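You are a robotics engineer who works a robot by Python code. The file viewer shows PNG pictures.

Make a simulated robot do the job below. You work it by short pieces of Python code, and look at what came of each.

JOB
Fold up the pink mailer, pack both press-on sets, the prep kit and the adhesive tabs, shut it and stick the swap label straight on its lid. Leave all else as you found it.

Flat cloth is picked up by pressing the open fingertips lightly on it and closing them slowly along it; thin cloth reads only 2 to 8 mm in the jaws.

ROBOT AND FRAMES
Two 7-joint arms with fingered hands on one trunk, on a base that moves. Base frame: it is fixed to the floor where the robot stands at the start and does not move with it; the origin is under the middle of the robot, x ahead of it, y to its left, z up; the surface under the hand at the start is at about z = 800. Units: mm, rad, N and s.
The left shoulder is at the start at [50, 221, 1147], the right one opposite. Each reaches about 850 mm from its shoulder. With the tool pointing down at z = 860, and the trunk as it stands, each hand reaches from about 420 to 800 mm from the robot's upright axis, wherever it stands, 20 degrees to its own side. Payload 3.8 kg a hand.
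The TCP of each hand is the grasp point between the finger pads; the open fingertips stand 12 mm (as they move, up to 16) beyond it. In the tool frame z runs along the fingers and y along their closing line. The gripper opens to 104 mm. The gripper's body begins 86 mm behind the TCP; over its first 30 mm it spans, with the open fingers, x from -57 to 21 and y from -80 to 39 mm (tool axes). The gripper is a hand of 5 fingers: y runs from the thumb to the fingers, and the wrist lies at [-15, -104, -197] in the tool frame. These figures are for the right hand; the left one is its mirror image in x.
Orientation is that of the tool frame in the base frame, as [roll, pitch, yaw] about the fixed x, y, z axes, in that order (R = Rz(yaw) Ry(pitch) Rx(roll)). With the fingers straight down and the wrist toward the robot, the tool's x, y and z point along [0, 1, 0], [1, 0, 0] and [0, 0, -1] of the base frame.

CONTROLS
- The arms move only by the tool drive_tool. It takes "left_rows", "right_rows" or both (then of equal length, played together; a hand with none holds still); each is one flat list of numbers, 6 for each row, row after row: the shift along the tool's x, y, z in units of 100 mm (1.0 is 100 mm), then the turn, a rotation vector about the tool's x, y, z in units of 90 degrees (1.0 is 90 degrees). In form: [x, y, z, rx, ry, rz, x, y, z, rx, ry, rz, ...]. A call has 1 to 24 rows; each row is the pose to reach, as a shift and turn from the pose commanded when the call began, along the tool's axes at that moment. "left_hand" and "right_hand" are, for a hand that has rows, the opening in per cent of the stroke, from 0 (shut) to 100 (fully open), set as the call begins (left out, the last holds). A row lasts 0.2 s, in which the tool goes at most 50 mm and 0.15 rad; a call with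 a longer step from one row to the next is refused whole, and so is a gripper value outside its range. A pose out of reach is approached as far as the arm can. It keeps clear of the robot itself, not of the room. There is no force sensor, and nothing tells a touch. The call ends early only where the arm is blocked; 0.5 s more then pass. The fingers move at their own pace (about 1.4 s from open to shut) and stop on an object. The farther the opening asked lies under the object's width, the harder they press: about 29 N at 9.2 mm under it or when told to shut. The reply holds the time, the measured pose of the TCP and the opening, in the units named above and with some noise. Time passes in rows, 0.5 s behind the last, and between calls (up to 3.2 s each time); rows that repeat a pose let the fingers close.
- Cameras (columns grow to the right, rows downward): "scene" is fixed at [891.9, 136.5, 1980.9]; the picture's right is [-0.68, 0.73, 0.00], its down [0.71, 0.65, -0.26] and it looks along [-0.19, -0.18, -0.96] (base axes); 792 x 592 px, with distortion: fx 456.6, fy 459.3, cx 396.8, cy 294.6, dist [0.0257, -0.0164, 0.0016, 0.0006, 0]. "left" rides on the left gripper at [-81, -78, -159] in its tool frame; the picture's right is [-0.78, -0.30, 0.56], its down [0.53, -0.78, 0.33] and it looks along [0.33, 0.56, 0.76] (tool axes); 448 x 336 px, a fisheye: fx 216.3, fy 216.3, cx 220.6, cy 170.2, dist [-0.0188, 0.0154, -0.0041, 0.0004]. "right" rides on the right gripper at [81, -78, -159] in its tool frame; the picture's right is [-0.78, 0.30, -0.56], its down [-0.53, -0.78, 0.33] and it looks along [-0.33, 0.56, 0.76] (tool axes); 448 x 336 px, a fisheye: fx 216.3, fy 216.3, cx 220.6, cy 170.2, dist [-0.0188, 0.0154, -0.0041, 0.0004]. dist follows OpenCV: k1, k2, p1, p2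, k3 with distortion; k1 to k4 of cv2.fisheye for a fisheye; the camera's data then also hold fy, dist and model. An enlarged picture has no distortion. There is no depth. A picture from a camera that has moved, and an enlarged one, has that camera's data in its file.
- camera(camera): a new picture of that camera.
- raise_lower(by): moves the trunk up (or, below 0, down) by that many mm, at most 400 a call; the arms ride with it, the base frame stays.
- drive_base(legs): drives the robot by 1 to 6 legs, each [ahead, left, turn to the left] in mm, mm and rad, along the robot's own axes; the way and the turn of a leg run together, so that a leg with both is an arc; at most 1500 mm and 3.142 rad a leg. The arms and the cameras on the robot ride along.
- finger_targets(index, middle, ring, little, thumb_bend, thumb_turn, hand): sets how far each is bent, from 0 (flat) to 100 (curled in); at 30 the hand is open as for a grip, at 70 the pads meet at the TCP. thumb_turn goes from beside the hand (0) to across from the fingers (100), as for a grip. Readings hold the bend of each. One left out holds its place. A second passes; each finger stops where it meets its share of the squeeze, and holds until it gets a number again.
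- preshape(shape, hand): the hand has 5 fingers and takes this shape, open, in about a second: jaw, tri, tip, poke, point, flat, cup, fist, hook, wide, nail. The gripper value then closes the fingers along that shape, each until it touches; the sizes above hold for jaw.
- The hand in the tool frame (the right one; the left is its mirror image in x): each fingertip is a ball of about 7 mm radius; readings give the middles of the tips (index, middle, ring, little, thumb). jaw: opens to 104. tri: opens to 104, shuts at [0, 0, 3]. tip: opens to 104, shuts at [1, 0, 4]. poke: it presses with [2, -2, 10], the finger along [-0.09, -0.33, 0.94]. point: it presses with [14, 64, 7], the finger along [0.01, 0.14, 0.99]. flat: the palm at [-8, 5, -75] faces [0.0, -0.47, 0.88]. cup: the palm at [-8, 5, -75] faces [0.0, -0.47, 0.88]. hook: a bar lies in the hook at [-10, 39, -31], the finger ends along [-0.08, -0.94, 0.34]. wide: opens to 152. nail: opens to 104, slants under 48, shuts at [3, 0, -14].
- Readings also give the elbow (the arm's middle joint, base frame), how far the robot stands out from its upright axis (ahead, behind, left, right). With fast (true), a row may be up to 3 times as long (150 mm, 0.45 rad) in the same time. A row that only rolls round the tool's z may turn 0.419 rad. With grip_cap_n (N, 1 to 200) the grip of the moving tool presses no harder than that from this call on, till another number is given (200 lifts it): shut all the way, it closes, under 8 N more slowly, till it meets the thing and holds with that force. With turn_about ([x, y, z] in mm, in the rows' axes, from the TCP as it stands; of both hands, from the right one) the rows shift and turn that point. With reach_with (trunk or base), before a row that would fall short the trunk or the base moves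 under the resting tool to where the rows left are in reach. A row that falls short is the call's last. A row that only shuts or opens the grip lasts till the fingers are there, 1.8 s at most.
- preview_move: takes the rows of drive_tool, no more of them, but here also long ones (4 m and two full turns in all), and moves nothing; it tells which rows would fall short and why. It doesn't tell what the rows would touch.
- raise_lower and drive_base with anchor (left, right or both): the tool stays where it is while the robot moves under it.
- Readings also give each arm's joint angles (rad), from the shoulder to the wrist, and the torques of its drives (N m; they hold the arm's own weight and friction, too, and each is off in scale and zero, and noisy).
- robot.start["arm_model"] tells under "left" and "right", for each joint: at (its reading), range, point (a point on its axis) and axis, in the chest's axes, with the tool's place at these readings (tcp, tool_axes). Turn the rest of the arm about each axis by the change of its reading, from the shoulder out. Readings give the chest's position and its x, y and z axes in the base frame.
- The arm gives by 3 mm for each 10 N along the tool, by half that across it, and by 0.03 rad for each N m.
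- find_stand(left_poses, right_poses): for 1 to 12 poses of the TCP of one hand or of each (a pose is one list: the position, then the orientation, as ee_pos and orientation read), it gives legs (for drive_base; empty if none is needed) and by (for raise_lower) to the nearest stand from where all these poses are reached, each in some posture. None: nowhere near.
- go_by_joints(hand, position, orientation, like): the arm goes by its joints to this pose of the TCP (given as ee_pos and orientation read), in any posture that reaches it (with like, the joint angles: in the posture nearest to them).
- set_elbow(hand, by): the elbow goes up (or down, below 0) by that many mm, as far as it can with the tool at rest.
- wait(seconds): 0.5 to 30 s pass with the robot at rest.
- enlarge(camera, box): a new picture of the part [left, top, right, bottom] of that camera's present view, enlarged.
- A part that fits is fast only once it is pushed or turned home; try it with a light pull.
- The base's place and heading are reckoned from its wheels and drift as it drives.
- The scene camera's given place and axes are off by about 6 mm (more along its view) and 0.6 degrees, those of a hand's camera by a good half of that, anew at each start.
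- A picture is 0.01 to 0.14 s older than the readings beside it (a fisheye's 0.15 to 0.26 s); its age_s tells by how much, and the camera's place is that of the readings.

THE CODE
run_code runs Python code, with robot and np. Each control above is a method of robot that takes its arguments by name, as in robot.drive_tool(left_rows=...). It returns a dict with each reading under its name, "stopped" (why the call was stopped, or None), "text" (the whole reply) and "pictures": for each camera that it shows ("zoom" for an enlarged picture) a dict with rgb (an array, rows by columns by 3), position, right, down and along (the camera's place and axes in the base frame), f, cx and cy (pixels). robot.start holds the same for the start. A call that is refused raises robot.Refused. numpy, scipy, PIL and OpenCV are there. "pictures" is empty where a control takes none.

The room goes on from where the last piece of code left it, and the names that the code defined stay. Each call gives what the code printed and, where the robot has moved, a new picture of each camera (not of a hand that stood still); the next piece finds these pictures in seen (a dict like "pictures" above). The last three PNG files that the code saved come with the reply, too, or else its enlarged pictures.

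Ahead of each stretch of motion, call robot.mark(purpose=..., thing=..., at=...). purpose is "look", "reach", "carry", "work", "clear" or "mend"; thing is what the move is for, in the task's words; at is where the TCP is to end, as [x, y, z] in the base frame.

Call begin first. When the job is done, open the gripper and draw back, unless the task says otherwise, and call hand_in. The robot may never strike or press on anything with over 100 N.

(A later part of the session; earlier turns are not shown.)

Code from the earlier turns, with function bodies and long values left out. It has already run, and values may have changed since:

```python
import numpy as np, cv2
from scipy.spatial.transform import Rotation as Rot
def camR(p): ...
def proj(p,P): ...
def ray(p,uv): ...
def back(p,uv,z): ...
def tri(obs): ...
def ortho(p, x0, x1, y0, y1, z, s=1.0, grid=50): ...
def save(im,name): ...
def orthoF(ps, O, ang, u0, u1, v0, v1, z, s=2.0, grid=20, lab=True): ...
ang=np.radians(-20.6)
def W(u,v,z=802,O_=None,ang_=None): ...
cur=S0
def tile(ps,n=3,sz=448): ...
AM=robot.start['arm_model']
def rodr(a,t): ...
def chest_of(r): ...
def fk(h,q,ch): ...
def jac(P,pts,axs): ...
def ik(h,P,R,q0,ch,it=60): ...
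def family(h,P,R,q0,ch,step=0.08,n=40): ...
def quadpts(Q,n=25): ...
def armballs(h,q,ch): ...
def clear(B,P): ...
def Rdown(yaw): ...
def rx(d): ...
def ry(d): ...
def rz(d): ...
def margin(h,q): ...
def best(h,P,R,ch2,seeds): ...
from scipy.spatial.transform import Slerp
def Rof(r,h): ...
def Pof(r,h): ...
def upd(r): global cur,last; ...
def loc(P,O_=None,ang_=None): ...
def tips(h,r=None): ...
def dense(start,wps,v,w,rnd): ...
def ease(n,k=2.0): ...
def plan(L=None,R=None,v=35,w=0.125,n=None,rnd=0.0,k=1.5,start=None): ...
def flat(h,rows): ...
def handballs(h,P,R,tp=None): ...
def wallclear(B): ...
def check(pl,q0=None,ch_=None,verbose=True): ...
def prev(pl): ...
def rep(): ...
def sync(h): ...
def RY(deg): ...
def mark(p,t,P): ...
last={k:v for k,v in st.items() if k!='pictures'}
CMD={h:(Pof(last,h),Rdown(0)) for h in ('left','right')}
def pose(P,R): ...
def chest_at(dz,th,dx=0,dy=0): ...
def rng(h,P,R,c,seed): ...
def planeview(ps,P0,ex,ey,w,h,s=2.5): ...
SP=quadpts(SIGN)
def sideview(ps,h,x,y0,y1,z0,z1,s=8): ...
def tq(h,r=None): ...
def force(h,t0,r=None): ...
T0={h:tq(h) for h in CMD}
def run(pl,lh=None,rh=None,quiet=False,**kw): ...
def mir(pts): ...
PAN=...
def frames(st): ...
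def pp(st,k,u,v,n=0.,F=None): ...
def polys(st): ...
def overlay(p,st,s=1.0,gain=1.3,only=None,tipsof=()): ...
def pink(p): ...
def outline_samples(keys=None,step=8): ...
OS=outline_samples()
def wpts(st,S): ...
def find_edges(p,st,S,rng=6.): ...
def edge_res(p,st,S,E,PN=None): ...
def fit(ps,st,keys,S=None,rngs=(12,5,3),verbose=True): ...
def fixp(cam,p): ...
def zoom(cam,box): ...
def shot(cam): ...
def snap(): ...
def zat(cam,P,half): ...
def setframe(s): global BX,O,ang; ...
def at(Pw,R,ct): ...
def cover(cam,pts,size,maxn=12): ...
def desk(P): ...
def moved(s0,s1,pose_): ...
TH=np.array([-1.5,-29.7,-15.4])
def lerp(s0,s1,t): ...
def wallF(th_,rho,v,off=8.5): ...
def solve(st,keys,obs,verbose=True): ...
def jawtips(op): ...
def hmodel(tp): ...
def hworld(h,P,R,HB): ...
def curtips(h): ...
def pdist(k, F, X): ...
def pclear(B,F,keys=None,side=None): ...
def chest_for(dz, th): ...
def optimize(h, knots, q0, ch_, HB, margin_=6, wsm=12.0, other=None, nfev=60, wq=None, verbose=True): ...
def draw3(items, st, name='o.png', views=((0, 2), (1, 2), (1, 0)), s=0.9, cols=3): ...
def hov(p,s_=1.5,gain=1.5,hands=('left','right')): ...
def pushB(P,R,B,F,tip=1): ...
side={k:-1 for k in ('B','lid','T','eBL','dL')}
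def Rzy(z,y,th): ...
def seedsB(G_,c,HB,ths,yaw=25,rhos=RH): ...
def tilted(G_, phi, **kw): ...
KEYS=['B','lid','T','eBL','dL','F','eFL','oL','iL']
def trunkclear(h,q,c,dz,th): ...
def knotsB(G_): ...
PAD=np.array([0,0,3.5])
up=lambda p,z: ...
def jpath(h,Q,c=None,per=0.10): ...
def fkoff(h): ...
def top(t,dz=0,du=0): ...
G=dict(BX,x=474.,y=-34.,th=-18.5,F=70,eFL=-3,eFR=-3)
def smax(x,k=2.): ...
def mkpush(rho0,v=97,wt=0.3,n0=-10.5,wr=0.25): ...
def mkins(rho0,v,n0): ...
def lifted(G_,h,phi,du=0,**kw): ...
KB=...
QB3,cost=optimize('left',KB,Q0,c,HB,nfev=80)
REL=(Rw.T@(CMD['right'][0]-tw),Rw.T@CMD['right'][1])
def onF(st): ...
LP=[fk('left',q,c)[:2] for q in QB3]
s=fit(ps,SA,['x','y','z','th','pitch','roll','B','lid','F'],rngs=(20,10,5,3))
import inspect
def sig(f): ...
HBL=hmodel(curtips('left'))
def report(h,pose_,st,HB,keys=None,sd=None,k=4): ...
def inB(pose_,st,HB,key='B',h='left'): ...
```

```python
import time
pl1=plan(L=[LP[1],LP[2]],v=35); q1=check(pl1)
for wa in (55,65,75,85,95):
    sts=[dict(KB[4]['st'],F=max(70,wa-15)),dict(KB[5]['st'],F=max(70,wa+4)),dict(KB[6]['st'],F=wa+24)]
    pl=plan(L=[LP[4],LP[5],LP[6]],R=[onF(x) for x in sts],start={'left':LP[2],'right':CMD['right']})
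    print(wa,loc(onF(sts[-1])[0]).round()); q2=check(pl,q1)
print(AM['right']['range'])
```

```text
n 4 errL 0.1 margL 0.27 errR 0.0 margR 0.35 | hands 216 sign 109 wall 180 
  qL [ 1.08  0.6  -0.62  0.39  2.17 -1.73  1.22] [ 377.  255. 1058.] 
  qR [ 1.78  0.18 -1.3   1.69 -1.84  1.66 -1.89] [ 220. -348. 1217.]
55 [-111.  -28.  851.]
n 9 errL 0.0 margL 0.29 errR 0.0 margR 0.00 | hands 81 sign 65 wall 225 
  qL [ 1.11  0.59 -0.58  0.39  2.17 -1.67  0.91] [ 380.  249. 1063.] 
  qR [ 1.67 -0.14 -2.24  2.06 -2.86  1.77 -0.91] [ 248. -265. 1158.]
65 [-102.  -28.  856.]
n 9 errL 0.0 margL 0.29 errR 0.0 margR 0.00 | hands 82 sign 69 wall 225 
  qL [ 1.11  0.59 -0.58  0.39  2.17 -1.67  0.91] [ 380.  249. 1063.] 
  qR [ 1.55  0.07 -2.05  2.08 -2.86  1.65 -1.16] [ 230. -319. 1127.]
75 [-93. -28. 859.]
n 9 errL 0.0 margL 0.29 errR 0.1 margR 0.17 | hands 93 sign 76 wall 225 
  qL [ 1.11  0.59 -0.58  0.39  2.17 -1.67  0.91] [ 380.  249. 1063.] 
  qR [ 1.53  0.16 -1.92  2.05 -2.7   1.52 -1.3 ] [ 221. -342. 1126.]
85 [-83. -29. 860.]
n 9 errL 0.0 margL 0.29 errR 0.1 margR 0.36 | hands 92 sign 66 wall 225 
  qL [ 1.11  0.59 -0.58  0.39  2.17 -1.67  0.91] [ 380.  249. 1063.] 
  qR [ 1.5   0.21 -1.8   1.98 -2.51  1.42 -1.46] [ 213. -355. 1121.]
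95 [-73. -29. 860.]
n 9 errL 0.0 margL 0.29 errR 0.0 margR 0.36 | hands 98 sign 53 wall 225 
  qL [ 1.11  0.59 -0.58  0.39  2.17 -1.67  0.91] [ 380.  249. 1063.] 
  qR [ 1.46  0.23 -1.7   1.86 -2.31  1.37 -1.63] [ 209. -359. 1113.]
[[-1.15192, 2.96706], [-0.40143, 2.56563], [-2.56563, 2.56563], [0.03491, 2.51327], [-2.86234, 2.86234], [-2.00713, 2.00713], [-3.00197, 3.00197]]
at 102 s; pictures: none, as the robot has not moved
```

```python
mark('reach','pink mailer: under the lid',LP[2][0])
run(pl1,quiet=True)
s4=dict(KB[4]['st'],F=70); s5=dict(KB[5]['st'],F=82)
pl=plan(L=[LP[4],LP[5]],R=[onF(s4),onF(s5)],v=32)
mark('work','pink mailer: fold back wall',LP[5][0])
run(pl)
g=dict(s5); ps=cover('scene',wpts(g,OS)[0],132)
save(tile([overlay(shot('scene'),g,1.0),overlay(cur['left'],g,1.5,tipsof=('left',)),overlay(cur['right'],g,1.5,tipsof=('right',))],2,790),'o.png')
```

```text
L loc [163.3 132.8 955.4] dev [ 0.4 -0.3  1.3] drot [-0.1 -0.   0.1] open 133.1 q [ 1.06  0.58 -0.53  0.42  2.15 -1.61  1.1 ] elb [ 374.  250. 1049.]
R loc [-88.9 -28.  945. ] dev [-1.   0.5  0.4] drot [ 0.1 -0.1 -0. ] open 0.1 q [ 1.64  0.21 -1.71  2.12 -2.45  1.58 -1.43] elb [ 218. -359. 1163.]
  sign clr 94 chest [0.8, -0.4, 1182.0] t 105.4 stopped None
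at 106 s; pictures: scene, right, left, o.png
```

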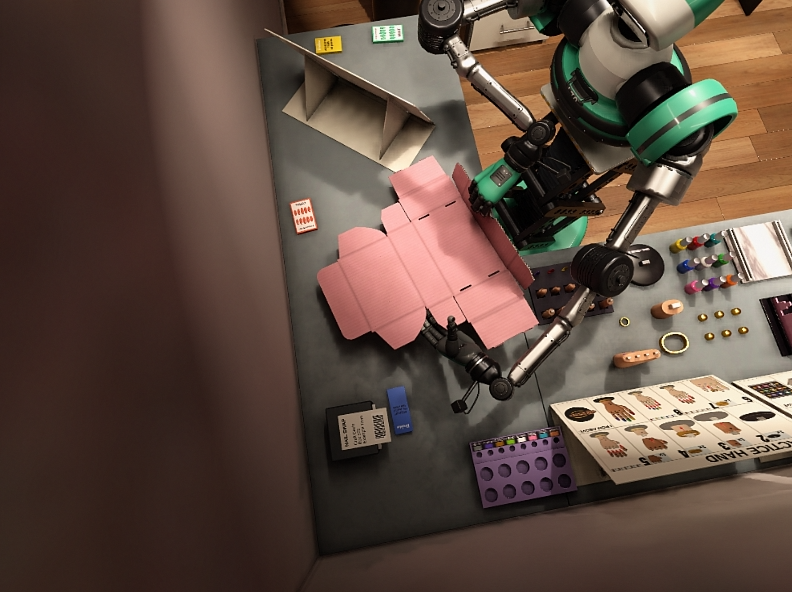

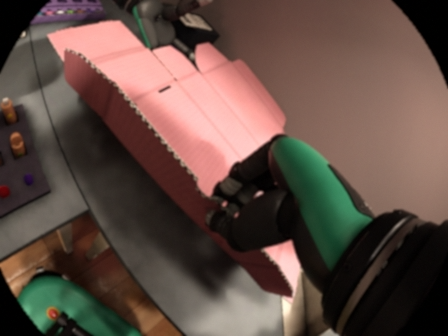

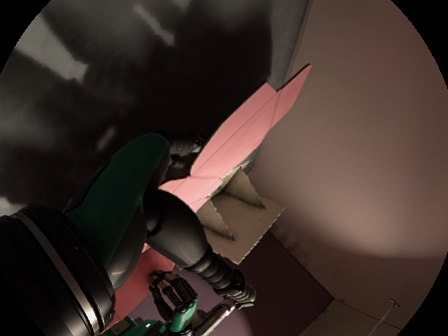

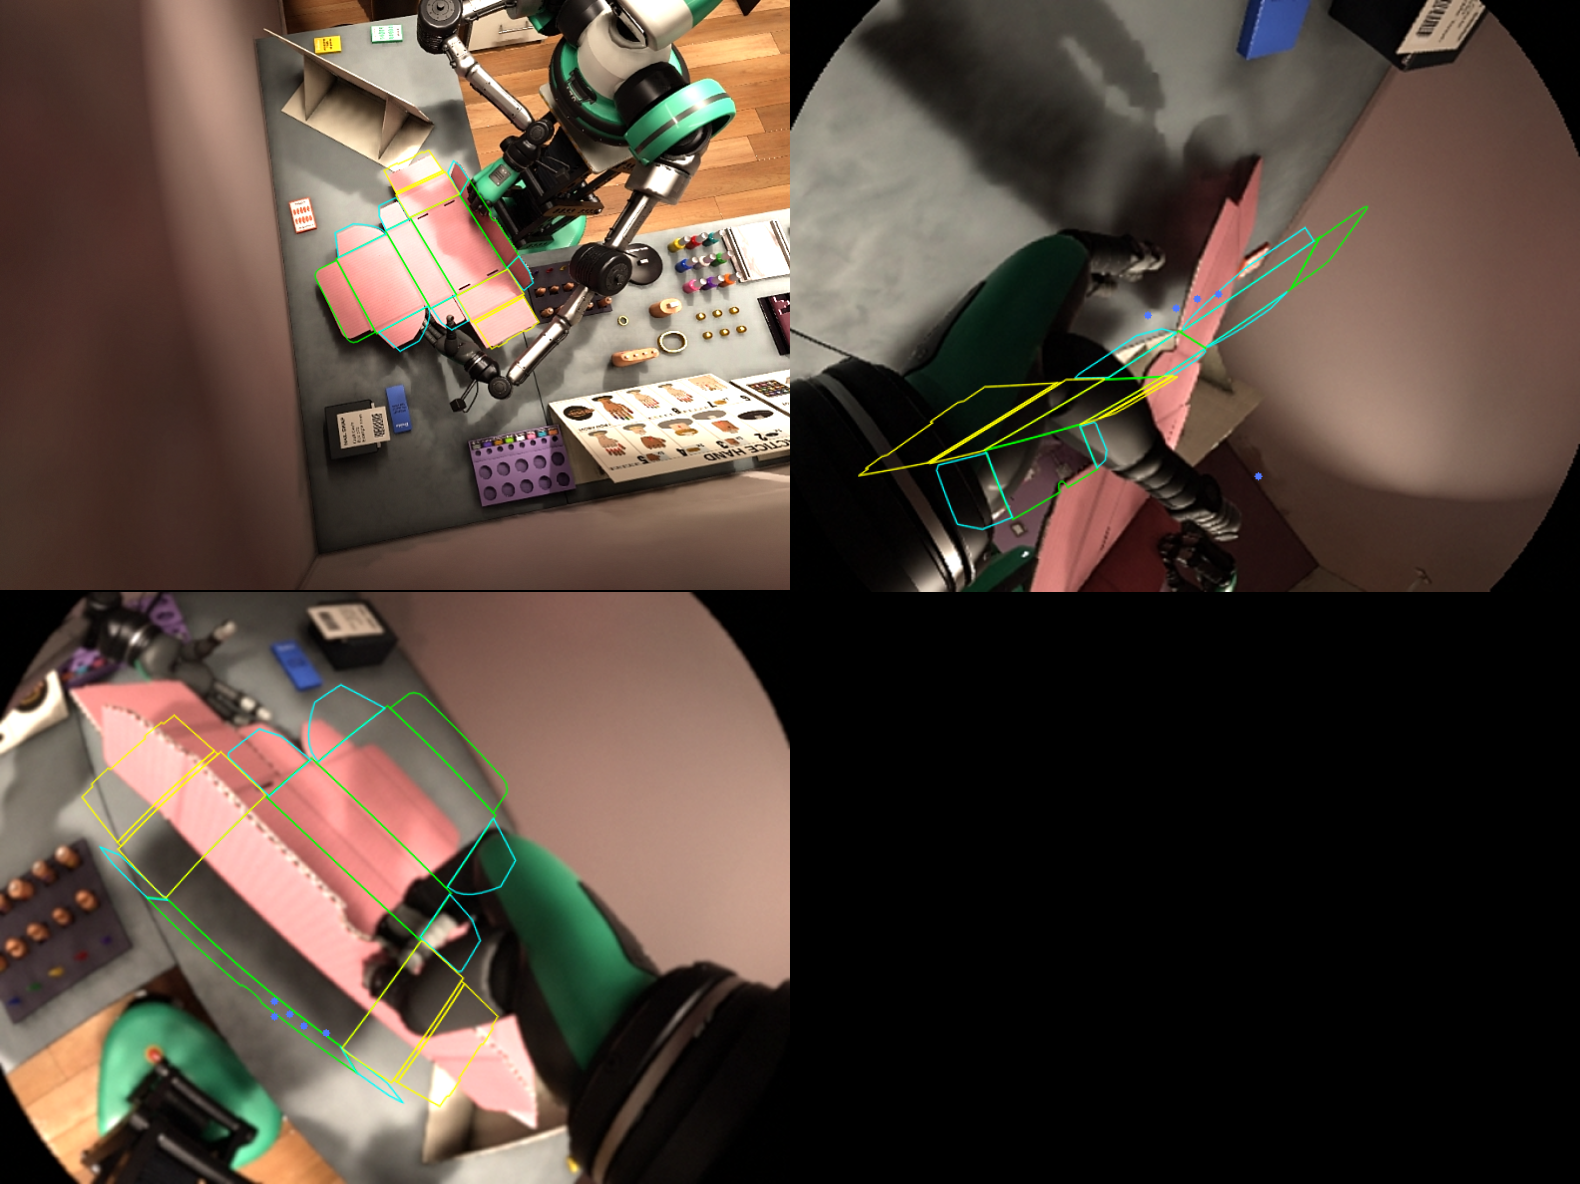

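```python
def show(g,name='o.png',zs=None):
    snap(); p=zat('scene',pp(g,'base',40,0),150) if zs is None else zs
    save(tile([overlay(p,g,1.0,tipsof=('left','right')),overlay(cur['left'],g,1.5,tipsof=('left','right')),overlay(cur['right'],g,1.5,tipsof=('left','right'))],3,600),name)
def gather(g,hands=('left','right'),nh=6):
    P=wpts(g,OS)[0]; ps=cover('scene',P,132)
    for h in hands: ps+=cover(h,P,110,maxn=nh)
    return ps
ps=gather(g)
s=fit(ps,g,['x','y','z','th','pitch','roll','F','B'],rngs=(20,10,4))
print(loc([s['x'],s['y'],s['z']]), inB((Pof(last,'left'),Rof(last,'left')),s,HBL).round(), report('left',(Pof(last,'left'),Rof(last,'left')),s,HBL))
print(inB((Pof(last,'right'),Rof(last,'right')),s,hmodel(curtips('right')),'F','right').round())
show(s)
```

```text
{'x': 477.16, 'y': -34.66, 'z': 888.88, 'th': -20.89, 'pitch': 1.32, 'roll': 6.16, 'F': 75.53, 'B': 0.09} n 251 rms 0.95
[ -1.87  -1.23 888.88] [[184. 121.  -4.]
 [169. 110. -11.]
 [151. 113. -15.]
 [130. 129. -22.]
 [128. 193. 114.]] ['0:dL -5', '10:dL -1', '1:dL 2', '9:dL 3']
[[-130.  -20.    6.]
 [-130.  -37.    6.]
 [-136.  -52.    8.]
 [-147.  -66.   17.]
 [-132.  -28.   -4.]]
at 106 s; pictures: o.png
```

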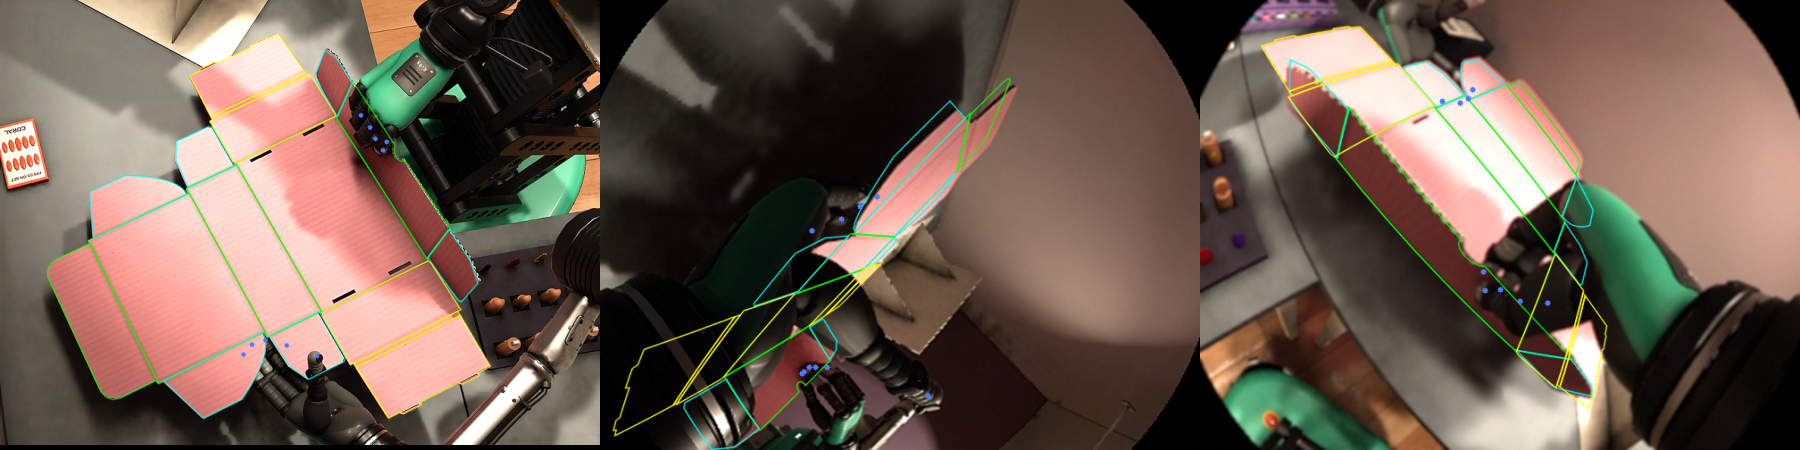

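```python
def corners(st):
    out={}
    for k,u,v in (('iL',-69,270),('iL',69,270),('iR',-69,-270),('iR',69,-270),('base',-74.5,118),('base',-74.5,-118)):
        P=pp(st,k,u,v); out[(k,u)+((v,) if k=='base' else ())]=np.r_[desk(P[:2]),P[2]].round().tolist()
    return out
print(G); print(corners(s)); print(corners(dict(G)))
for dv in (5,10):
    P=W(0,dv,803,np.array([G['x'],G['y']]),np.radians(G['th'])); print(dv,corners(dict(G,x=P[0],y=P[1])))
o=[zat('scene',pp(G,'iL',-69,270),60),zat('scene',pp(G,'iR',0,-270),60)]
save(tile([overlay(p,dict(G),1.0) for p in o],2,790),'o.png')
```

```text
{'x': 474.0, 'y': -34.0, 'z': 803.0, 'th': -18.5, 'F': 70, 'eFL': -3, 'eFR': -3}
Traceback (most recent call last):
  File "code81", line 6, in <module>
    print(G); print(corners(s)); print(corners(dict(G)))
                    ~~~~~~~^^^
  File "code81", line 4, in corners
    P=pp(st,k,u,v); out[(k,u)+((v,) if k=='base' else ())]=np.r_[desk(P[:2]),P[2]].round().tolist()
                                                                 ~~~~^^^^^^^
  File "code31", line 3, in desk
    def desk(P): d=np.array(P)-CORN; return np.stack([d@eR,d@eD],-1)  # along (to the right), depth
                   ~~~~~~~~~~~^~~~~
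ValueError: operands could not be broadcast together with shapes (2,) (3,)
at 106 s; pictures: none, as the robot has not moved
```

```python
def corners(st):
    out={}
    for k,u,v in (('iL',-69,270),('iL',69,270),('iR',-69,-270),('iR',69,-270),('base',-74.5,118),('base',-74.5,-118)):
        P=pp(st,k,u,v); out[(k,u)+((v,) if k=='base' else ())]=np.r_[desk(P),P[2]].round().tolist()
    return out
print(corners(s)); print(corners(dict(G)))
for dv in (5,10):
    P=W(0,dv,803,np.array([G['x'],G['y']]),np.radians(G['th'])); print(dv,corners(dict(G,x=P[0],y=P[1])))
o=[zat('scene',pp(G,'iL',-69,270),60),zat('scene',pp(G,'iR',0,-270),60)]
save(tile([overlay(p,dict(G),1.0) for p in o],2,790),'o.png')
```

```text
{('iL', -69): [-209.0, -5.0, 919.0], ('iL', 69): [-247.0, 128.0, 916.0], ('iR', -69): [308.0, 142.0, 862.0], ('iR', 69): [270.0, 274.0, 858.0], ('base', -74.5, 118): [-62.0, 31.0, 903.0], ('base', -74.5, -118): [164.0, 95.0, 878.0]}
{('iL', -69): [-203.0, -19.0, 803.0], ('iL', 69): [-246.0, 112.0, 803.0], ('iR', -69): [310.0, 152.0, 803.0], ('iR', 69): [266.0, 283.0, 803.0], ('base', -74.5, 118): [-57.0, 24.0, 803.0], ('base', -74.5, -118): [167.0, 98.0, 803.0]}
5 {('iL', -69): [-207.0, -20.0, 803.0], ('iL', 69): [-251.0, 111.0, 803.0], ('iR', -69): [305.0, 150.0, 803.0], ('iR', 69): [262.0, 281.0, 803.0], ('base', -74.5, 118): [-61.0, 22.0, 803.0], ('base', -74.5, -118): [163.0, 97.0, 803.0]}
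10 {('iL', -69): [-212.0, -22.0, 803.0], ('iL', 69): [-256.0, 109.0, 803.0], ('iR', -69): [300.0, 148.0, 803.0], ('iR', 69): [257.0, 279.0, 803.0], ('base', -74.5, 118): [-66.0, 21.0, 803.0], ('base', -74.5, -118): [158.0, 95.0, 803.0]}
at 106 s; pictures: o.png
```

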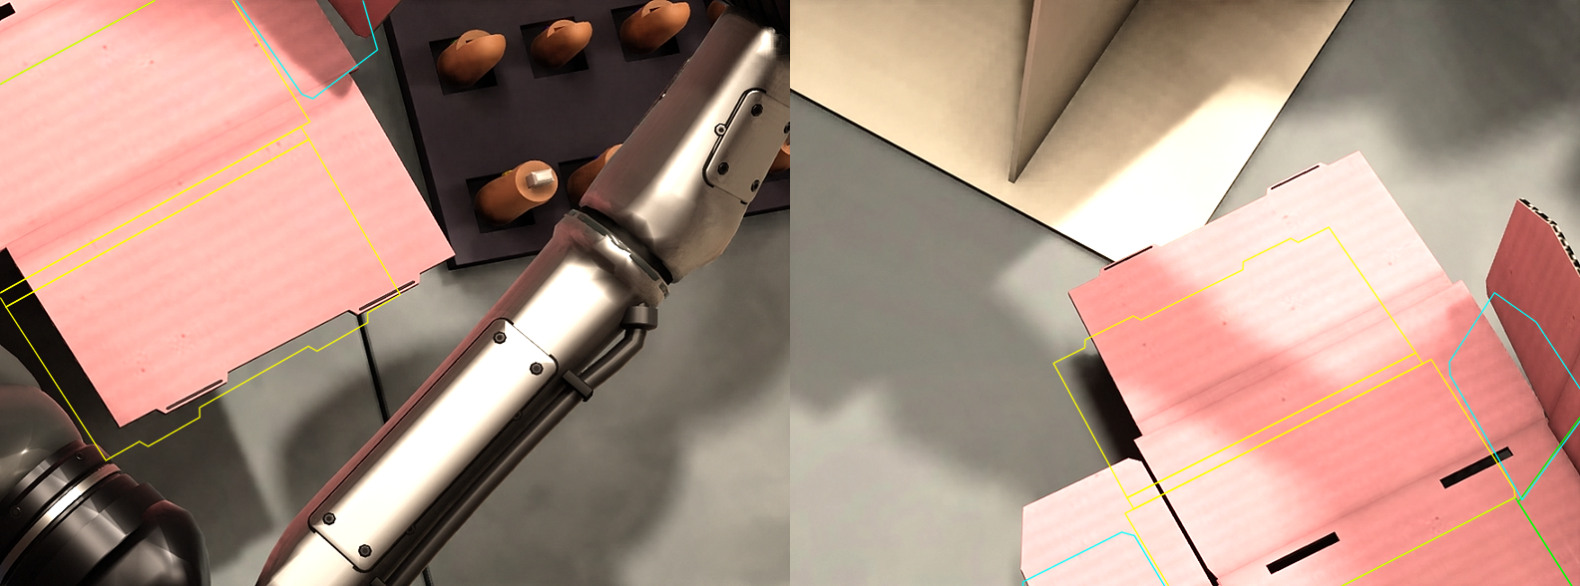

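```python
P=W(0,10,803,np.array([G['x'],G['y']]),np.radians(G['th'])); G2=dict(G,x=float(P[0]),y=float(P[1]),th=-19.5)
def sh(st): 
    st=dict(st); d=np.array([st['x']-G['x'],st['y']-G['y'],0]); d=rz(G2['th']-G['th'])@d
    return dict(st,x=G2['x']+d[0],y=G2['y']+d[1],th=G2['th'])
KB2=[dict(k,st=sh(k['st'])) for k in KB[6:]]
print([ (k.get('free'),k.get('m')) for k in KB2])
t0=time.time()
QB4,c_=optimize('left',KB2,np.array(QB3)[6:],chest_of(last),HBL,nfev=25)
dP=fkoff('left'); print(dP,time.time()-t0)
LP2=[fk('left',q,chest_of(last))[:2] for q in QB4]
for k,p_ in zip(KB2,LP2): print(loc(p_[0]).round(),report('left',p_,k['st'],HBL),inB(p_,k['st'],HBL)[[0,1,2]].round(0).tolist())
```

```text
[([0, 1, 2, 3], 4), ([0, 1, 2, 3], 4), ([0, 1, 2, 3], 4), ([0, 1, 2, 3], 4), ([0, 1, 2, 3], 4), ([0, 1, 2, 3], 4), ([0, 1, 2, 3], 4), ([0, 1, 2, 3], 4)]
cost 26
0 maxres 1.1 q [ 1.02  0.61 -0.67  0.39  2.46 -1.63  0.59] y [ 0.62 -0.44 -0.65] z [-0.15 -0.88  0.45] elb [ 369.  257. 1042.]
1 maxres 1.3 q [ 1.03  0.63 -0.7   0.44  2.39 -1.62  0.49] y [ 0.67 -0.39 -0.63] z [-0.23 -0.92  0.32] elb [ 369.  264. 1046.]
2 maxres 0.8 q [ 1.03  0.67 -0.74  0.51  2.3  -1.64  0.37] y [ 0.7  -0.38 -0.61] z [-0.36 -0.92  0.16] elb [ 369.  272. 1050.]
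3 maxres 0.1 q [ 1.06  0.71 -0.78  0.63  2.22 -1.71  0.22] y [ 0.7  -0.46 -0.54] z [-0.56 -0.83 -0.01] elb [ 369.  283. 1059.]
4 maxres 0.6 q [ 1.08  0.75 -0.82  0.74  2.12 -1.78  0.08] y [ 0.68 -0.55 -0.49] z [-0.7  -0.69 -0.2 ] elb [ 369.  293. 1066.]
5 maxres 0.8 q [ 1.1   0.79 -0.86  0.84  2.01 -1.82 -0.06] y [ 0.62 -0.62 -0.48] z [-0.78 -0.51 -0.35] elb [ 369.  300. 1073.]
6 maxres 0.9 q [ 1.12  0.8  -0.9   0.94  1.92 -1.84 -0.18] y [ 0.55 -0.69 -0.48] z [-0.82 -0.33 -0.47] elb [ 369.  303. 1076.]
7 maxres 1.1 q [ 1.13  0.81 -0.94  1.02  1.82 -1.86 -0.28] y [ 0.47 -0.73 -0.49] z [-0.82 -0.14 -0.56] elb [ 369.  304. 1078.]
(array([ 1.32, -0.4 ,  0.67]), array([ 0.06,  0.06, -0.03])) 5.156637907028198
[132. 139. 954.] ['0:dL 1', '41:eBL 4', '10:dL 4', '9:dL 8'] [[203.0, 108.0, -10.0], [187.0, 99.0, -17.0], [170.0, 102.0, -20.0]]
[124. 137. 945.] ['0:dL 1', '6:dL 4', '10:dL 4', '24:eBL 4'] [[202.0, 109.0, -10.0], [184.0, 101.0, -16.0], [166.0, 107.0, -17.0]]
[105. 134. 934.] ['0:lid 1', '6:dL 4', '2:lid 4', '5:dL 4'] [[201.0, 104.0, -10.0], [182.0, 100.0, -14.0], [165.0, 109.0, -13.0]]
[ 74. 131. 940.] ['2:lid 2', '0:lid 2', '3:eBL 3', '35:dL 4'] [[192.0, 93.0, -11.0], [172.0, 93.0, -13.0], [158.0, 105.0, -11.0]]
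[ 47. 135. 937.] ['2:lid 2', '1:lid 3', '0:lid 4', '30:dL 4'] [[182.0, 88.0, -13.0], [162.0, 91.0, -12.0], [151.0, 106.0, -11.0]]
[ 25. 143. 928.] ['1:lid 2', '2:B 2', '31:dL 4', '0:lid 5'] [[172.0, 90.0, -14.0], [153.0, 95.0, -11.0], [143.0, 111.0, -11.0]]
[ 10. 148. 918.] ['1:B 1', '2:B 3', '0:lid 6', '33:dL 10'] [[165.0, 88.0, -15.0], [146.0, 94.0, -10.0], [137.0, 110.0, -12.0]]
[ -0. 153. 907.] ['1:B 1', '2:B 4', '0:lid 8', '16:B 11'] [[159.0, 89.0, -17.0], [142.0, 96.0, -10.0], [131.0, 111.0, -13.0]]
at 106 s; pictures: none, as the robot has not moved
```

```python
s6=dict(KB2[0]['st'],F=110); Pr,Rr=onF(dict(s6,th=s6['th']+1.2))
Pr=onF(s6)[0]-[0,0,3]
pl=plan(L=[LP2[0]],R=[(Pr,Rr)],v=28); check(pl)
run(pl)
g=dict(s6); ps=gather(g)
s=fit(ps,g,['x','y','z','th','pitch','roll','F','B'],rngs=(20,10,4))
def me(h): return (Pof(last,h),Rof(last,h))
print(loc([s['x'],s['y'],s['z']]), inB(me('left'),s,HBL).round(), report('left',me('left'),s,HBL))
print(inB(me('right'),s,hmodel(curtips('right')),'F','right').round()); print(corners(s))
show(s)
```

```text
n 6 errL 0.0 margL 0.34 errR 0.1 margR 0.39 | hands 79 sign 66 wall 229 
  qL [ 0.99  0.57 -0.43  0.39  2.23 -1.66  0.62] [ 367.  253. 1037.] 
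  qR [ 1.51  0.18 -1.8   1.93 -2.48  1.41 -1.46] [ 218. -345. 1121.]
L loc [132.3 139.5 953.2] dev [ 0.7  0.3 -0.8] drot [-0.1  0.   0.2] open 138.9 q [ 0.97  0.57 -0.4   0.41  2.22 -1.66  0.62] elb [ 366.  251. 1037.]
R loc [-82.5 -17.7 858.1] dev [-0.3 -0.4  0.7] drot [-0.4 -0.2 -0.1] open 0.1 q [ 1.52  0.17 -1.81  1.94 -2.48  1.42 -1.45] elb [ 219. -343. 1125.]
  sign clr 68 chest [0.7, -0.4, 1182.0] t 107.4 stopped None
{'x': 477.72, 'y': -27.93, 'z': 832.21, 'th': -21.59, 'pitch': -22.55, 'roll': 1.52, 'F': 100.25, 'B': 0.64} n 268 rms 1.06
[ -3.36   5.35 832.21] [[193. 118.   0.]
 [178. 108.  -8.]
 [160. 111. -12.]
 [139. 127. -19.]
 [134. 185. 119.]] ['0:dL -9', '10:dL -5', '9:dL -2', '1:dL -1']
[[-126.  -21.    4.]
 [-127.  -37.    7.]
 [-133.  -52.    7.]
 [-140.  -69.   18.]
 [-130.  -29.   -6.]]
{('iL', -69): [-218.0, -4.0, 812.0], ('iL', 69): [-252.0, 119.0, 865.0], ('iR', -69): [301.0, 144.0, 799.0], ('iR', 69): [268.0, 267.0, 852.0], ('base', -74.5, 118): [-70.0, 33.0, 807.0], ('base', -74.5, -118): [156.0, 97.0, 801.0]}
at 107 s; pictures: scene, right, left, o.png
```

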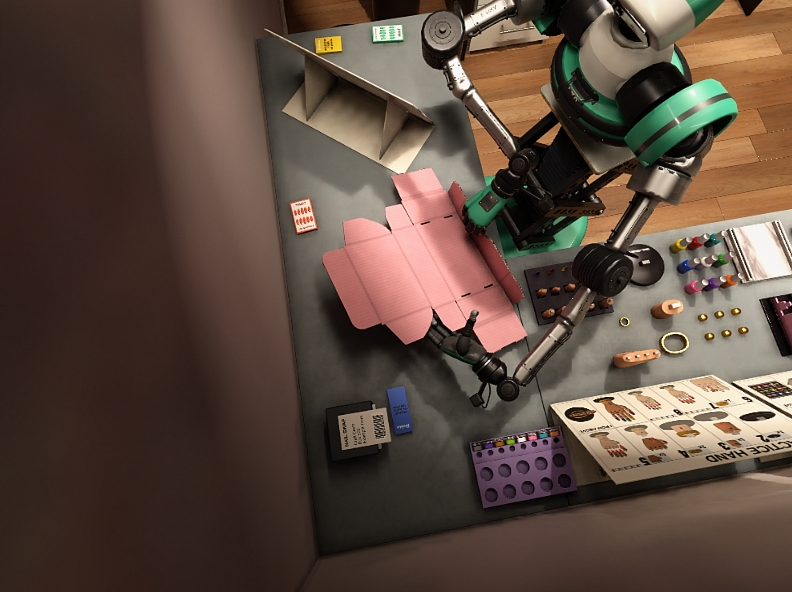

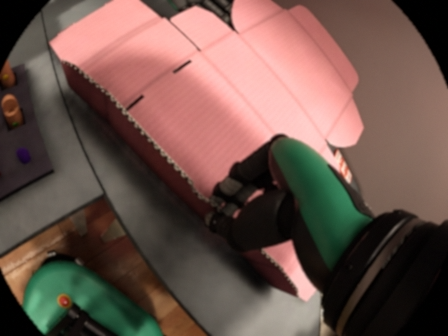

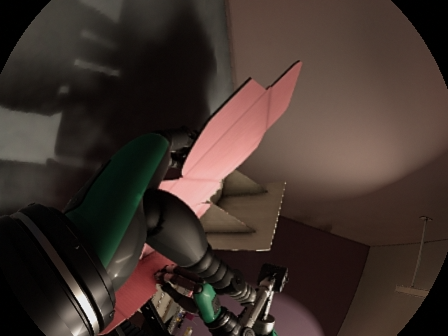

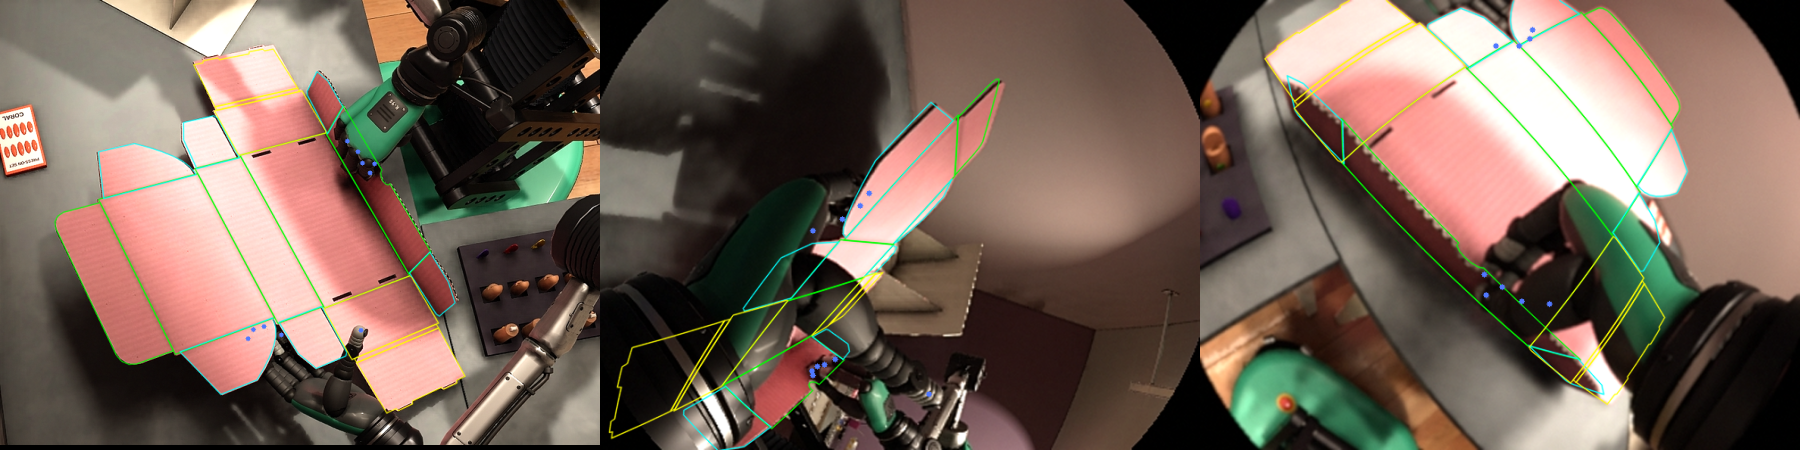

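```python
HBL=hmodel(curtips('left')); print(curtips('left').tolist(), inB(me('left'),s,HBL).round().tolist())
fc=pp(s,'base',-74.5,0); a_=np.radians(s['th']); print('front crease',fc)
G3=dict(x=float(fc[0]+74.5*np.cos(a_)),y=float(fc[1]+74.5*np.sin(a_)),z=803.,th=s['th'],F=76,eFL=-3,eFR=-3)
setframe(G3)
def sh3(st):
    d=rz(G3['th']-G['th'])@np.array([st['x']-G['x'],st['y']-G['y'],0]); return dict(st,x=G3['x']+d[0],y=G3['y']+d[1],th=G3['th'],F=76)
KB3=[dict(k,st=sh3(k['st'])) for k in KB[6:13]]
HBR=hmodel(jawtips(26))
for yaw in (10,20,30):
  for u,v in ((-30,50),(-30,70),(-22,60)):
    ps_=(W(u,v,814.5),RY(yaw)); q,e=ik('right',*ps_,last['right_joint angles'],chest_of(last))
    print(yaw,u,v,'e%.0f m%.2f'%(e*300,margin('right',q)),q.round(2),'sign %.0f'%clear(armballs('right',q,chest_of(last)),SP),[report('right',ps_,dict(G3,B=b),HBR,['F','B','lid','T'],k=2) for b in (112,)],report('right',ps_,dict(G3,B=0),HBR,['F'],k=1))
QB5,c_=optimize('left',KB3,np.array(QB4)[:7],chest_of(last),HBL,nfev=25,other=hworld('right',W(-30,60,814.5),RY(20),HBR))
LP3=[fk('left',q,chest_of(last))[:2] for q in QB5]
for k,p_ in zip(KB3,LP3): print(loc(p_[0]).round(),report('left',p_,k['st'],HBL),inB(p_,k['st'],HBL)[[0,1,2]].round(0).tolist())
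print(loc(CMD['left'][0]))
```

```text
[[3.7, 75.8, -7.1], [-10.8, 76.3, -1.7], [-29.0, 72.9, -5.0], [-46.7, 64.4, -24.1], [-2.5, -77.7, -7.8]] [[192.0, 119.0, -7.0], [179.0, 111.0, -9.0], [160.0, 111.0, -12.0], [139.0, 127.0, -19.0], [134.0, 185.0, 119.0]]
front crease [413.74  -2.62 803.64]
10 -30 50 e0 m0.27 [ 1.42 -0.13 -1.82  1.41 -2.47  1.3  -1.52] sign 57 [['33:F 11', '32:F 11']] ['33:F 11']
10 -30 70 e0 m0.20 [ 1.41 -0.2  -1.81  1.33 -2.46  1.29 -1.54] sign 66 [['33:F 11', '32:F 11']] ['33:F 11']
10 -22 60 e0 m0.23 [ 1.41 -0.17 -1.81  1.34 -2.46  1.28 -1.55] sign 61 [['17:lid 9', '11:lid 9']] ['33:F 18']
20 -30 50 e0 m0.32 [ 1.44 -0.08 -1.83  1.46 -2.46  1.18 -1.66] sign 54 [['33:F 12', '32:F 12']] ['33:F 12']
20 -30 70 e0 m0.25 [ 1.43 -0.15 -1.83  1.38 -2.44  1.17 -1.67] sign 58 [['33:F 12', '32:F 12']] ['33:F 12']
20 -22 60 e0 m0.29 [ 1.44 -0.12 -1.83  1.39 -2.44  1.16 -1.68] sign 56 [['23:lid 6', '17:lid 6']] ['33:F 19']
30 -30 50 e0 m0.37 [ 1.47 -0.03 -1.85  1.49 -2.42  1.05 -1.81] sign 54 [['23:lid 8', '24:lid 10']] ['33:F 14']
30 -30 70 e0 m0.30 [ 1.45 -0.1  -1.84  1.41 -2.41  1.04 -1.82] sign 55 [['23:lid 8', '24:lid 10']] ['33:F 14']
30 -22 60 e0 m0.33 [ 1.46 -0.07 -1.84  1.42 -2.41  1.03 -1.84] sign 54 [['23:lid 1', '24:lid 3']] ['33:F 21']
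cost 44
0 maxres 1.5 q [ 1.05  0.6  -0.72  0.39  2.46 -1.61  0.46] y [ 0.71 -0.38 -0.59] z [-0.18 -0.91  0.37] elb [ 373.  253. 1048.]
1 maxres 2.1 q [ 1.04  0.6  -0.71  0.4   2.43 -1.6   0.37] y [ 0.75 -0.36 -0.56] z [-0.21 -0.93  0.31] elb [ 371.  254. 1046.]
2 maxres 2.4 q [ 1.03  0.62 -0.72  0.45  2.37 -1.63  0.26] y [ 0.77 -0.37 -0.52] z [-0.31 -0.93  0.2 ] elb [ 369.  260. 1044.]
3 maxres 1.2 q [ 1.03  0.68 -0.75  0.56  2.28 -1.7   0.1 ] y [ 0.78 -0.45 -0.44] z [-0.5  -0.87  0.01] elb [ 368.  276. 1051.]
4 maxres 1.6 q [ 1.05  0.73 -0.8   0.69  2.17 -1.75 -0.07] y [ 0.75 -0.55 -0.37] z [-0.65 -0.73 -0.21] elb [ 368.  287. 1059.]
5 maxres 1.7 q [ 1.08  0.77 -0.84  0.8   2.05 -1.78 -0.23] y [ 0.68 -0.65 -0.34] z [-0.73 -0.55 -0.41] elb [ 367.  296. 1066.]
6 maxres 1.5 q [ 1.1   0.79 -0.89  0.9   1.94 -1.8  -0.37] y [ 0.59 -0.74 -0.33] z [-0.76 -0.35 -0.55] elb [ 368.  301. 1072.]
[123. 133. 955.] ['0:dL 1', '41:eBL 3', '6:dL 4', '7:dL 4'] [[202.0, 111.0, -10.0], [189.0, 104.0, -13.0], [171.0, 105.0, -18.0]]
[118. 132. 944.] ['6:dL 2', '0:dL 3', '23:eBL 3', '7:dL 3'] [[202.0, 112.0, -12.0], [188.0, 105.0, -13.0], [170.0, 107.0, -15.0]]
[ 99. 127. 931.] ['6:dL 2', '25:eBL 3', '5:dL 3', '2:lid 3'] [[200.0, 106.0, -13.0], [185.0, 101.0, -13.0], [167.0, 105.0, -12.0]]
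[ 67. 129. 932.] ['2:lid 2', '3:eBL 3', '1:lid 3', '5:dL 4'] [[188.0, 100.0, -15.0], [172.0, 98.0, -12.0], [156.0, 106.0, -11.0]]
[ 39. 131. 927.] ['2:B 1', '1:lid 3', '3:eBL 6', '22:dL 6'] [[178.0, 93.0, -16.0], [163.0, 94.0, -12.0], [148.0, 106.0, -10.0]]
[ 18. 138. 916.] ['2:B 2', '1:lid 2', '0:lid 7', '22:B 8'] [[167.0, 91.0, -16.0], [153.0, 95.0, -11.0], [140.0, 108.0, -11.0]]
[  4. 146. 906.] ['1:B 2', '2:B 2', '0:lid 7', '22:eBL 11'] [[160.0, 91.0, -16.0], [147.0, 97.0, -11.0], [135.0, 111.0, -11.0]]
[119.51 143.09 954.02]
at 107 s; pictures: none, as the robot has not moved
```

```python
ev=W(0,1,0)-W(0,0,0); eu=W(1,0,0)-W(0,0,0); ez=np.array([0,0,1.])
def about(pose_,c,axis,deg,rot=None):
    Rm=rodr(axis,np.radians(deg)); Rr_=rodr(axis,np.radians(deg if rot is None else rot))
    return (c+Rm@(pose_[0]-c),Rr_@pose_[1])
c0=W(-74.5,0,803)
P1=about((CMD['right'][0]+[0,0,1],CMD['right'][1]),c0,ev,-21,-13)
wd=-eu*np.cos(np.radians(60))+ez*np.sin(np.radians(60))
P2=(P1[0]+wd*14+ez*14,P1[1])
PR=(W(-28,58,814.5),RY(16))
P3=(W(-92,10,892),Slerp([0,1],Rot.from_matrix([P1[1],PR[1]]))(0.5).as_matrix())
P4=(W(-36,50,880),PR[1]); P5=(W(-32,58,846),PR[1])
pla=plan(R=[P1],v=14,k=1); qa=check(pla)
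plb=plan(R=[(P2[0],P2[1],14),P3,P4,(P5[0],P5[1],20)],v=35,rnd=0.7,start={'right':P1}); qb=check(plb,qa)
sr=dict(s,F=76)
for p_ in plb['right']: print(loc(p_[0]).round(),report('right',p_,sr,HBR,['F','base'],k=2))
print(loc(P1[0]))
```

```text
n 3 errL 0.0 margL 0.34 errR 0.0 margR 0.13 | hands 76 sign 67 wall 229 
  qL [ 0.99  0.56 -0.41  0.39  2.21 -1.67  0.62] [ 367.  252. 1037.] 
  qR [ 1.51  0.09 -1.94  2.02 -2.73  1.57 -1.28] [ 227. -323. 1117.]
n 9 errL 0.0 margL 0.34 errR 0.1 margR 0.14 | hands 22 sign 56 wall 229 
  qL [ 0.99  0.56 -0.41  0.39  2.21 -1.67  0.62] [ 367.  252. 1037.] 
  qR [ 1.46 -0.11 -1.77  1.47 -2.43  1.29 -1.63] [ 241. -265. 1111.]
[-103.  -28.  856.] ['4:F 2', '34:F 3']
[-106.  -28.  867.] ['4:F -1', '34:F 9']
[-105.  -20.  879.] ['4:F 4', '34:F 16']
[-93.   3. 888.] ['4:F 15', '34:F 24']
[-71.  25. 888.] ['4:F 25', '34:F 29']
[-47.  42. 881.] ['1:base 39', '0:base 41']
[-35.  53. 868.] ['1:base 22', '0:base 24']
[-33.  57. 852.] ['1:base 6', '0:base 8']
[-32.  58. 846.] ['1:base 0', '0:base 2']
[-102.09  -28.1   851.78]
at 107 s; pictures: none, as the robot has not moved
```

```python
def hh(pL,pR,HL,HR,qL=None,qR=None):
    c=chest_of(last); qL=ik('left',*pL,last['left_joint angles'] if qL is None else qL,c)[0]; qR=ik('right',*pR,last['right_joint angles'] if qR is None else qR,c)[0]
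    a=np.vstack([hworld('left',*pL,HL),armballs('left',qL,c)[:29]]); b=np.vstack([hworld('right',*pR,HR),armballs('right',qR,c)[:29]])
    D=np.linalg.norm(a[:,None,:3]-b[None,:,:3],axis=2)-a[:,3:4]-b[None,:,3]; i,j=np.unravel_index(D.argmin(),D.shape)
    return 'd %.0f L%d R%d'%(D.min(),i,j),loc(a[i,:3]).round().tolist(),loc(b[j,:3]).round().tolist()
print(len(HBL))
print(hh(CMD['left'],P5,HBL,HBR))
for p_ in LP3: print(hh(p_,PR,HBL,HBR))
```

```text
52
('d 17 L65 R49', [-207.0, 192.0, 1016.0], [-137.0, 115.0, 1014.0])
('d 20 L65 R49', [-201.0, 189.0, 1020.0], [-133.0, 115.0, 982.0])
('d 22 L65 R49', [-204.0, 190.0, 1018.0], [-133.0, 115.0, 982.0])
('d 28 L65 R49', [-209.0, 195.0, 1014.0], [-133.0, 115.0, 982.0])
('d 43 L65 R49', [-216.0, 209.0, 1017.0], [-133.0, 115.0, 982.0])
('d 55 L65 R49', [-221.0, 220.0, 1020.0], [-133.0, 115.0, 982.0])
('d 49 L1 R12', [72.0, 95.0, 882.0], [16.0, 61.0, 873.0])
('d 32 L0 R12', [53.0, 91.0, 887.0], [16.0, 61.0, 873.0])
at 107 s; pictures: none, as the robot has not moved
```

```python
PR=(W(-28,48,814.5),RY(11))
P3=(W(-92,2,892),Slerp([0,1],Rot.from_matrix([P1[1],PR[1]]))(0.5).as_matrix())
P4=(W(-36,40,880),PR[1]); P5=(W(-32,48,846),PR[1])
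print(hh(CMD['left'],P5,HBL,HBR),hh(CMD['left'],P4,HBL,HBR))
plb=plan(R=[(P2[0],P2[1],12),P3,P4,(P5[0],P5[1],20)],v=35,rnd=0.7,start={'right':P1})
mark('work','pink mailer: front wall back to rest',P1[0]); run(pla,quiet=True)
mark('reach','pink mailer: hold the base down',P5[0]); run(plb,rh=17)
g=dict(s,F=74); ps=gather(g)
s=fit(ps,g,['x','y','z','th','pitch','roll','F','B'],rngs=(20,10,4))
HBL=hmodel(curtips('left')); HBR=hmodel(curtips('right'))
print(loc(pp(s,'base',-74.5,0)), inB(me('left'),s,HBL).round().tolist())
print(inB(me('right'),s,HBR,'base','right').round().tolist()); print(corners(s))
show(s)
```

```text
('d 21 L65 R49', [-207.0, 192.0, 1016.0], [-131.0, 114.0, 1014.0]) ('d 29 L65 R49', [-207.0, 192.0, 1016.0], [-135.0, 106.0, 1048.0])
L loc [120.5 143.2 953.4] dev [ 1.   0.1 -0.6] drot [-0.  -0.1 -0. ] open 137.3 q [ 0.98  0.56 -0.4   0.4   2.21 -1.66  0.62] elb [ 365.  253. 1034.]
R loc [-32.   49.1 846. ] dev [-0.   1.1  0. ] drot [-0.1 -0.4 -0.1] open 26.9 q [ 1.35 -0.09 -1.67  1.49 -2.54  1.41 -1.63] elb [ 231. -269. 1084.]
  sign clr 54 chest [2.4, 0.4, 1182.6] t 110.7 stopped None
{'x': 524.14, 'y': -31.19, 'z': 842.38, 'th': -16.81, 'pitch': -25.62, 'roll': 5.3, 'F': 86.58, 'B': 17.94} n 88 rms 1.09
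[-28.28   8.46 810.17] [[146.0, 93.0, -39.0], [134.0, 84.0, -34.0], [115.0, 86.0, -32.0], [93.0, 104.0, -33.0], [139.0, 175.0, 90.0]]
[[-43.0, 51.0, 16.0], [-42.0, 34.0, 17.0], [-40.0, 18.0, 21.0], [-31.0, 3.0, 32.0], [-81.0, 42.0, 36.0]]
{('iL', -69): [-228.0, 9.0, 835.0], ('iL', 69): [-271.0, 126.0, 895.0], ('iR', -69): [270.0, 214.0, 790.0], ('iR', 69): [227.0, 331.0, 850.0], ('base', -74.5, 118): [-86.0, 62.0, 820.0], ('base', -74.5, -118): [131.0, 152.0, 800.0]}
at 111 s; pictures: scene, right, o.png
```

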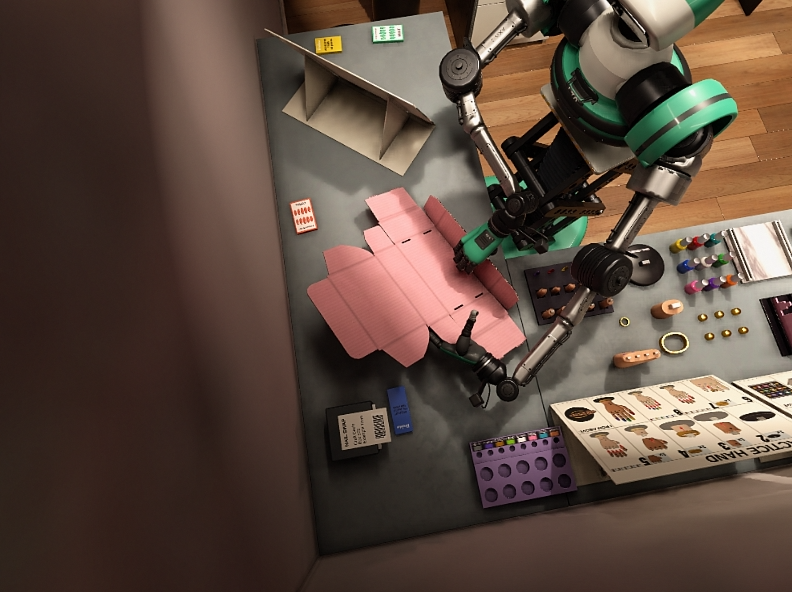

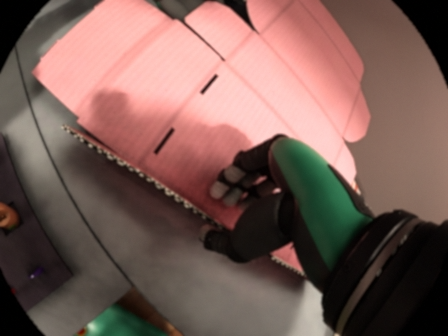

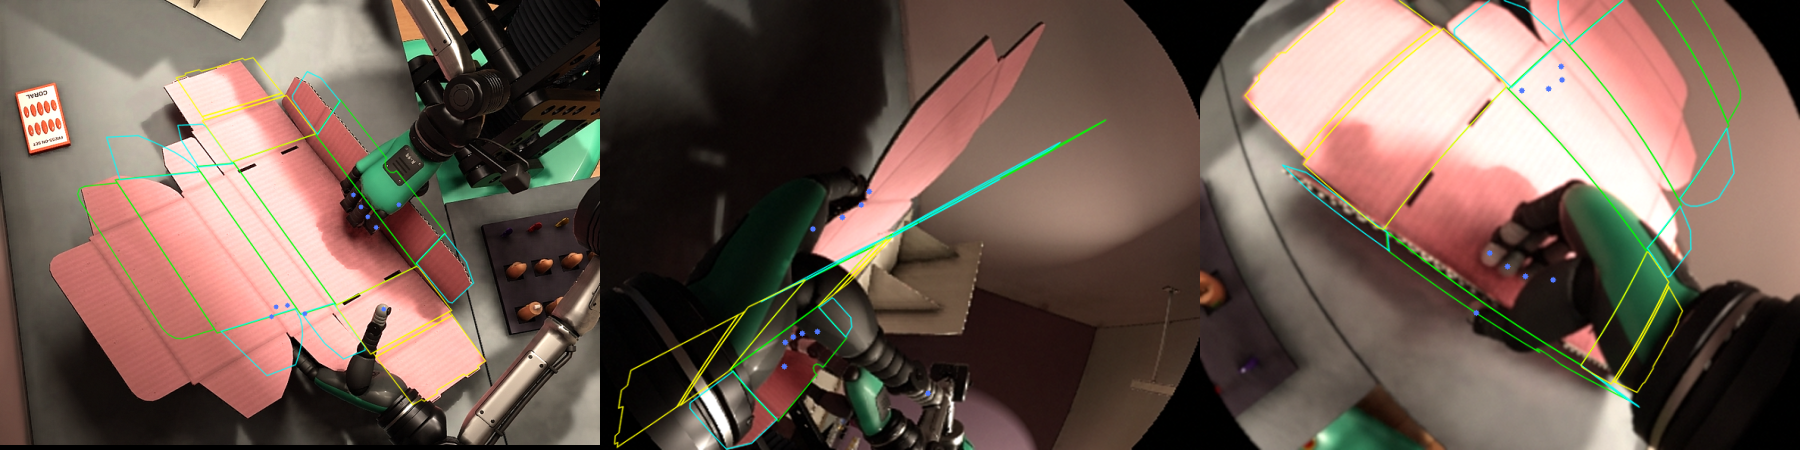

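```python
p=zat('scene',W(80,0,850),150); save(cv2.resize(p['rgb'],None,fx=2,fy=2,interpolation=cv2.INTER_CUBIC),'o.png'); pz=p; print(p['rgb'].shape)
```

```text
(588, 792, 3)
at 111 s; pictures: o.png
```

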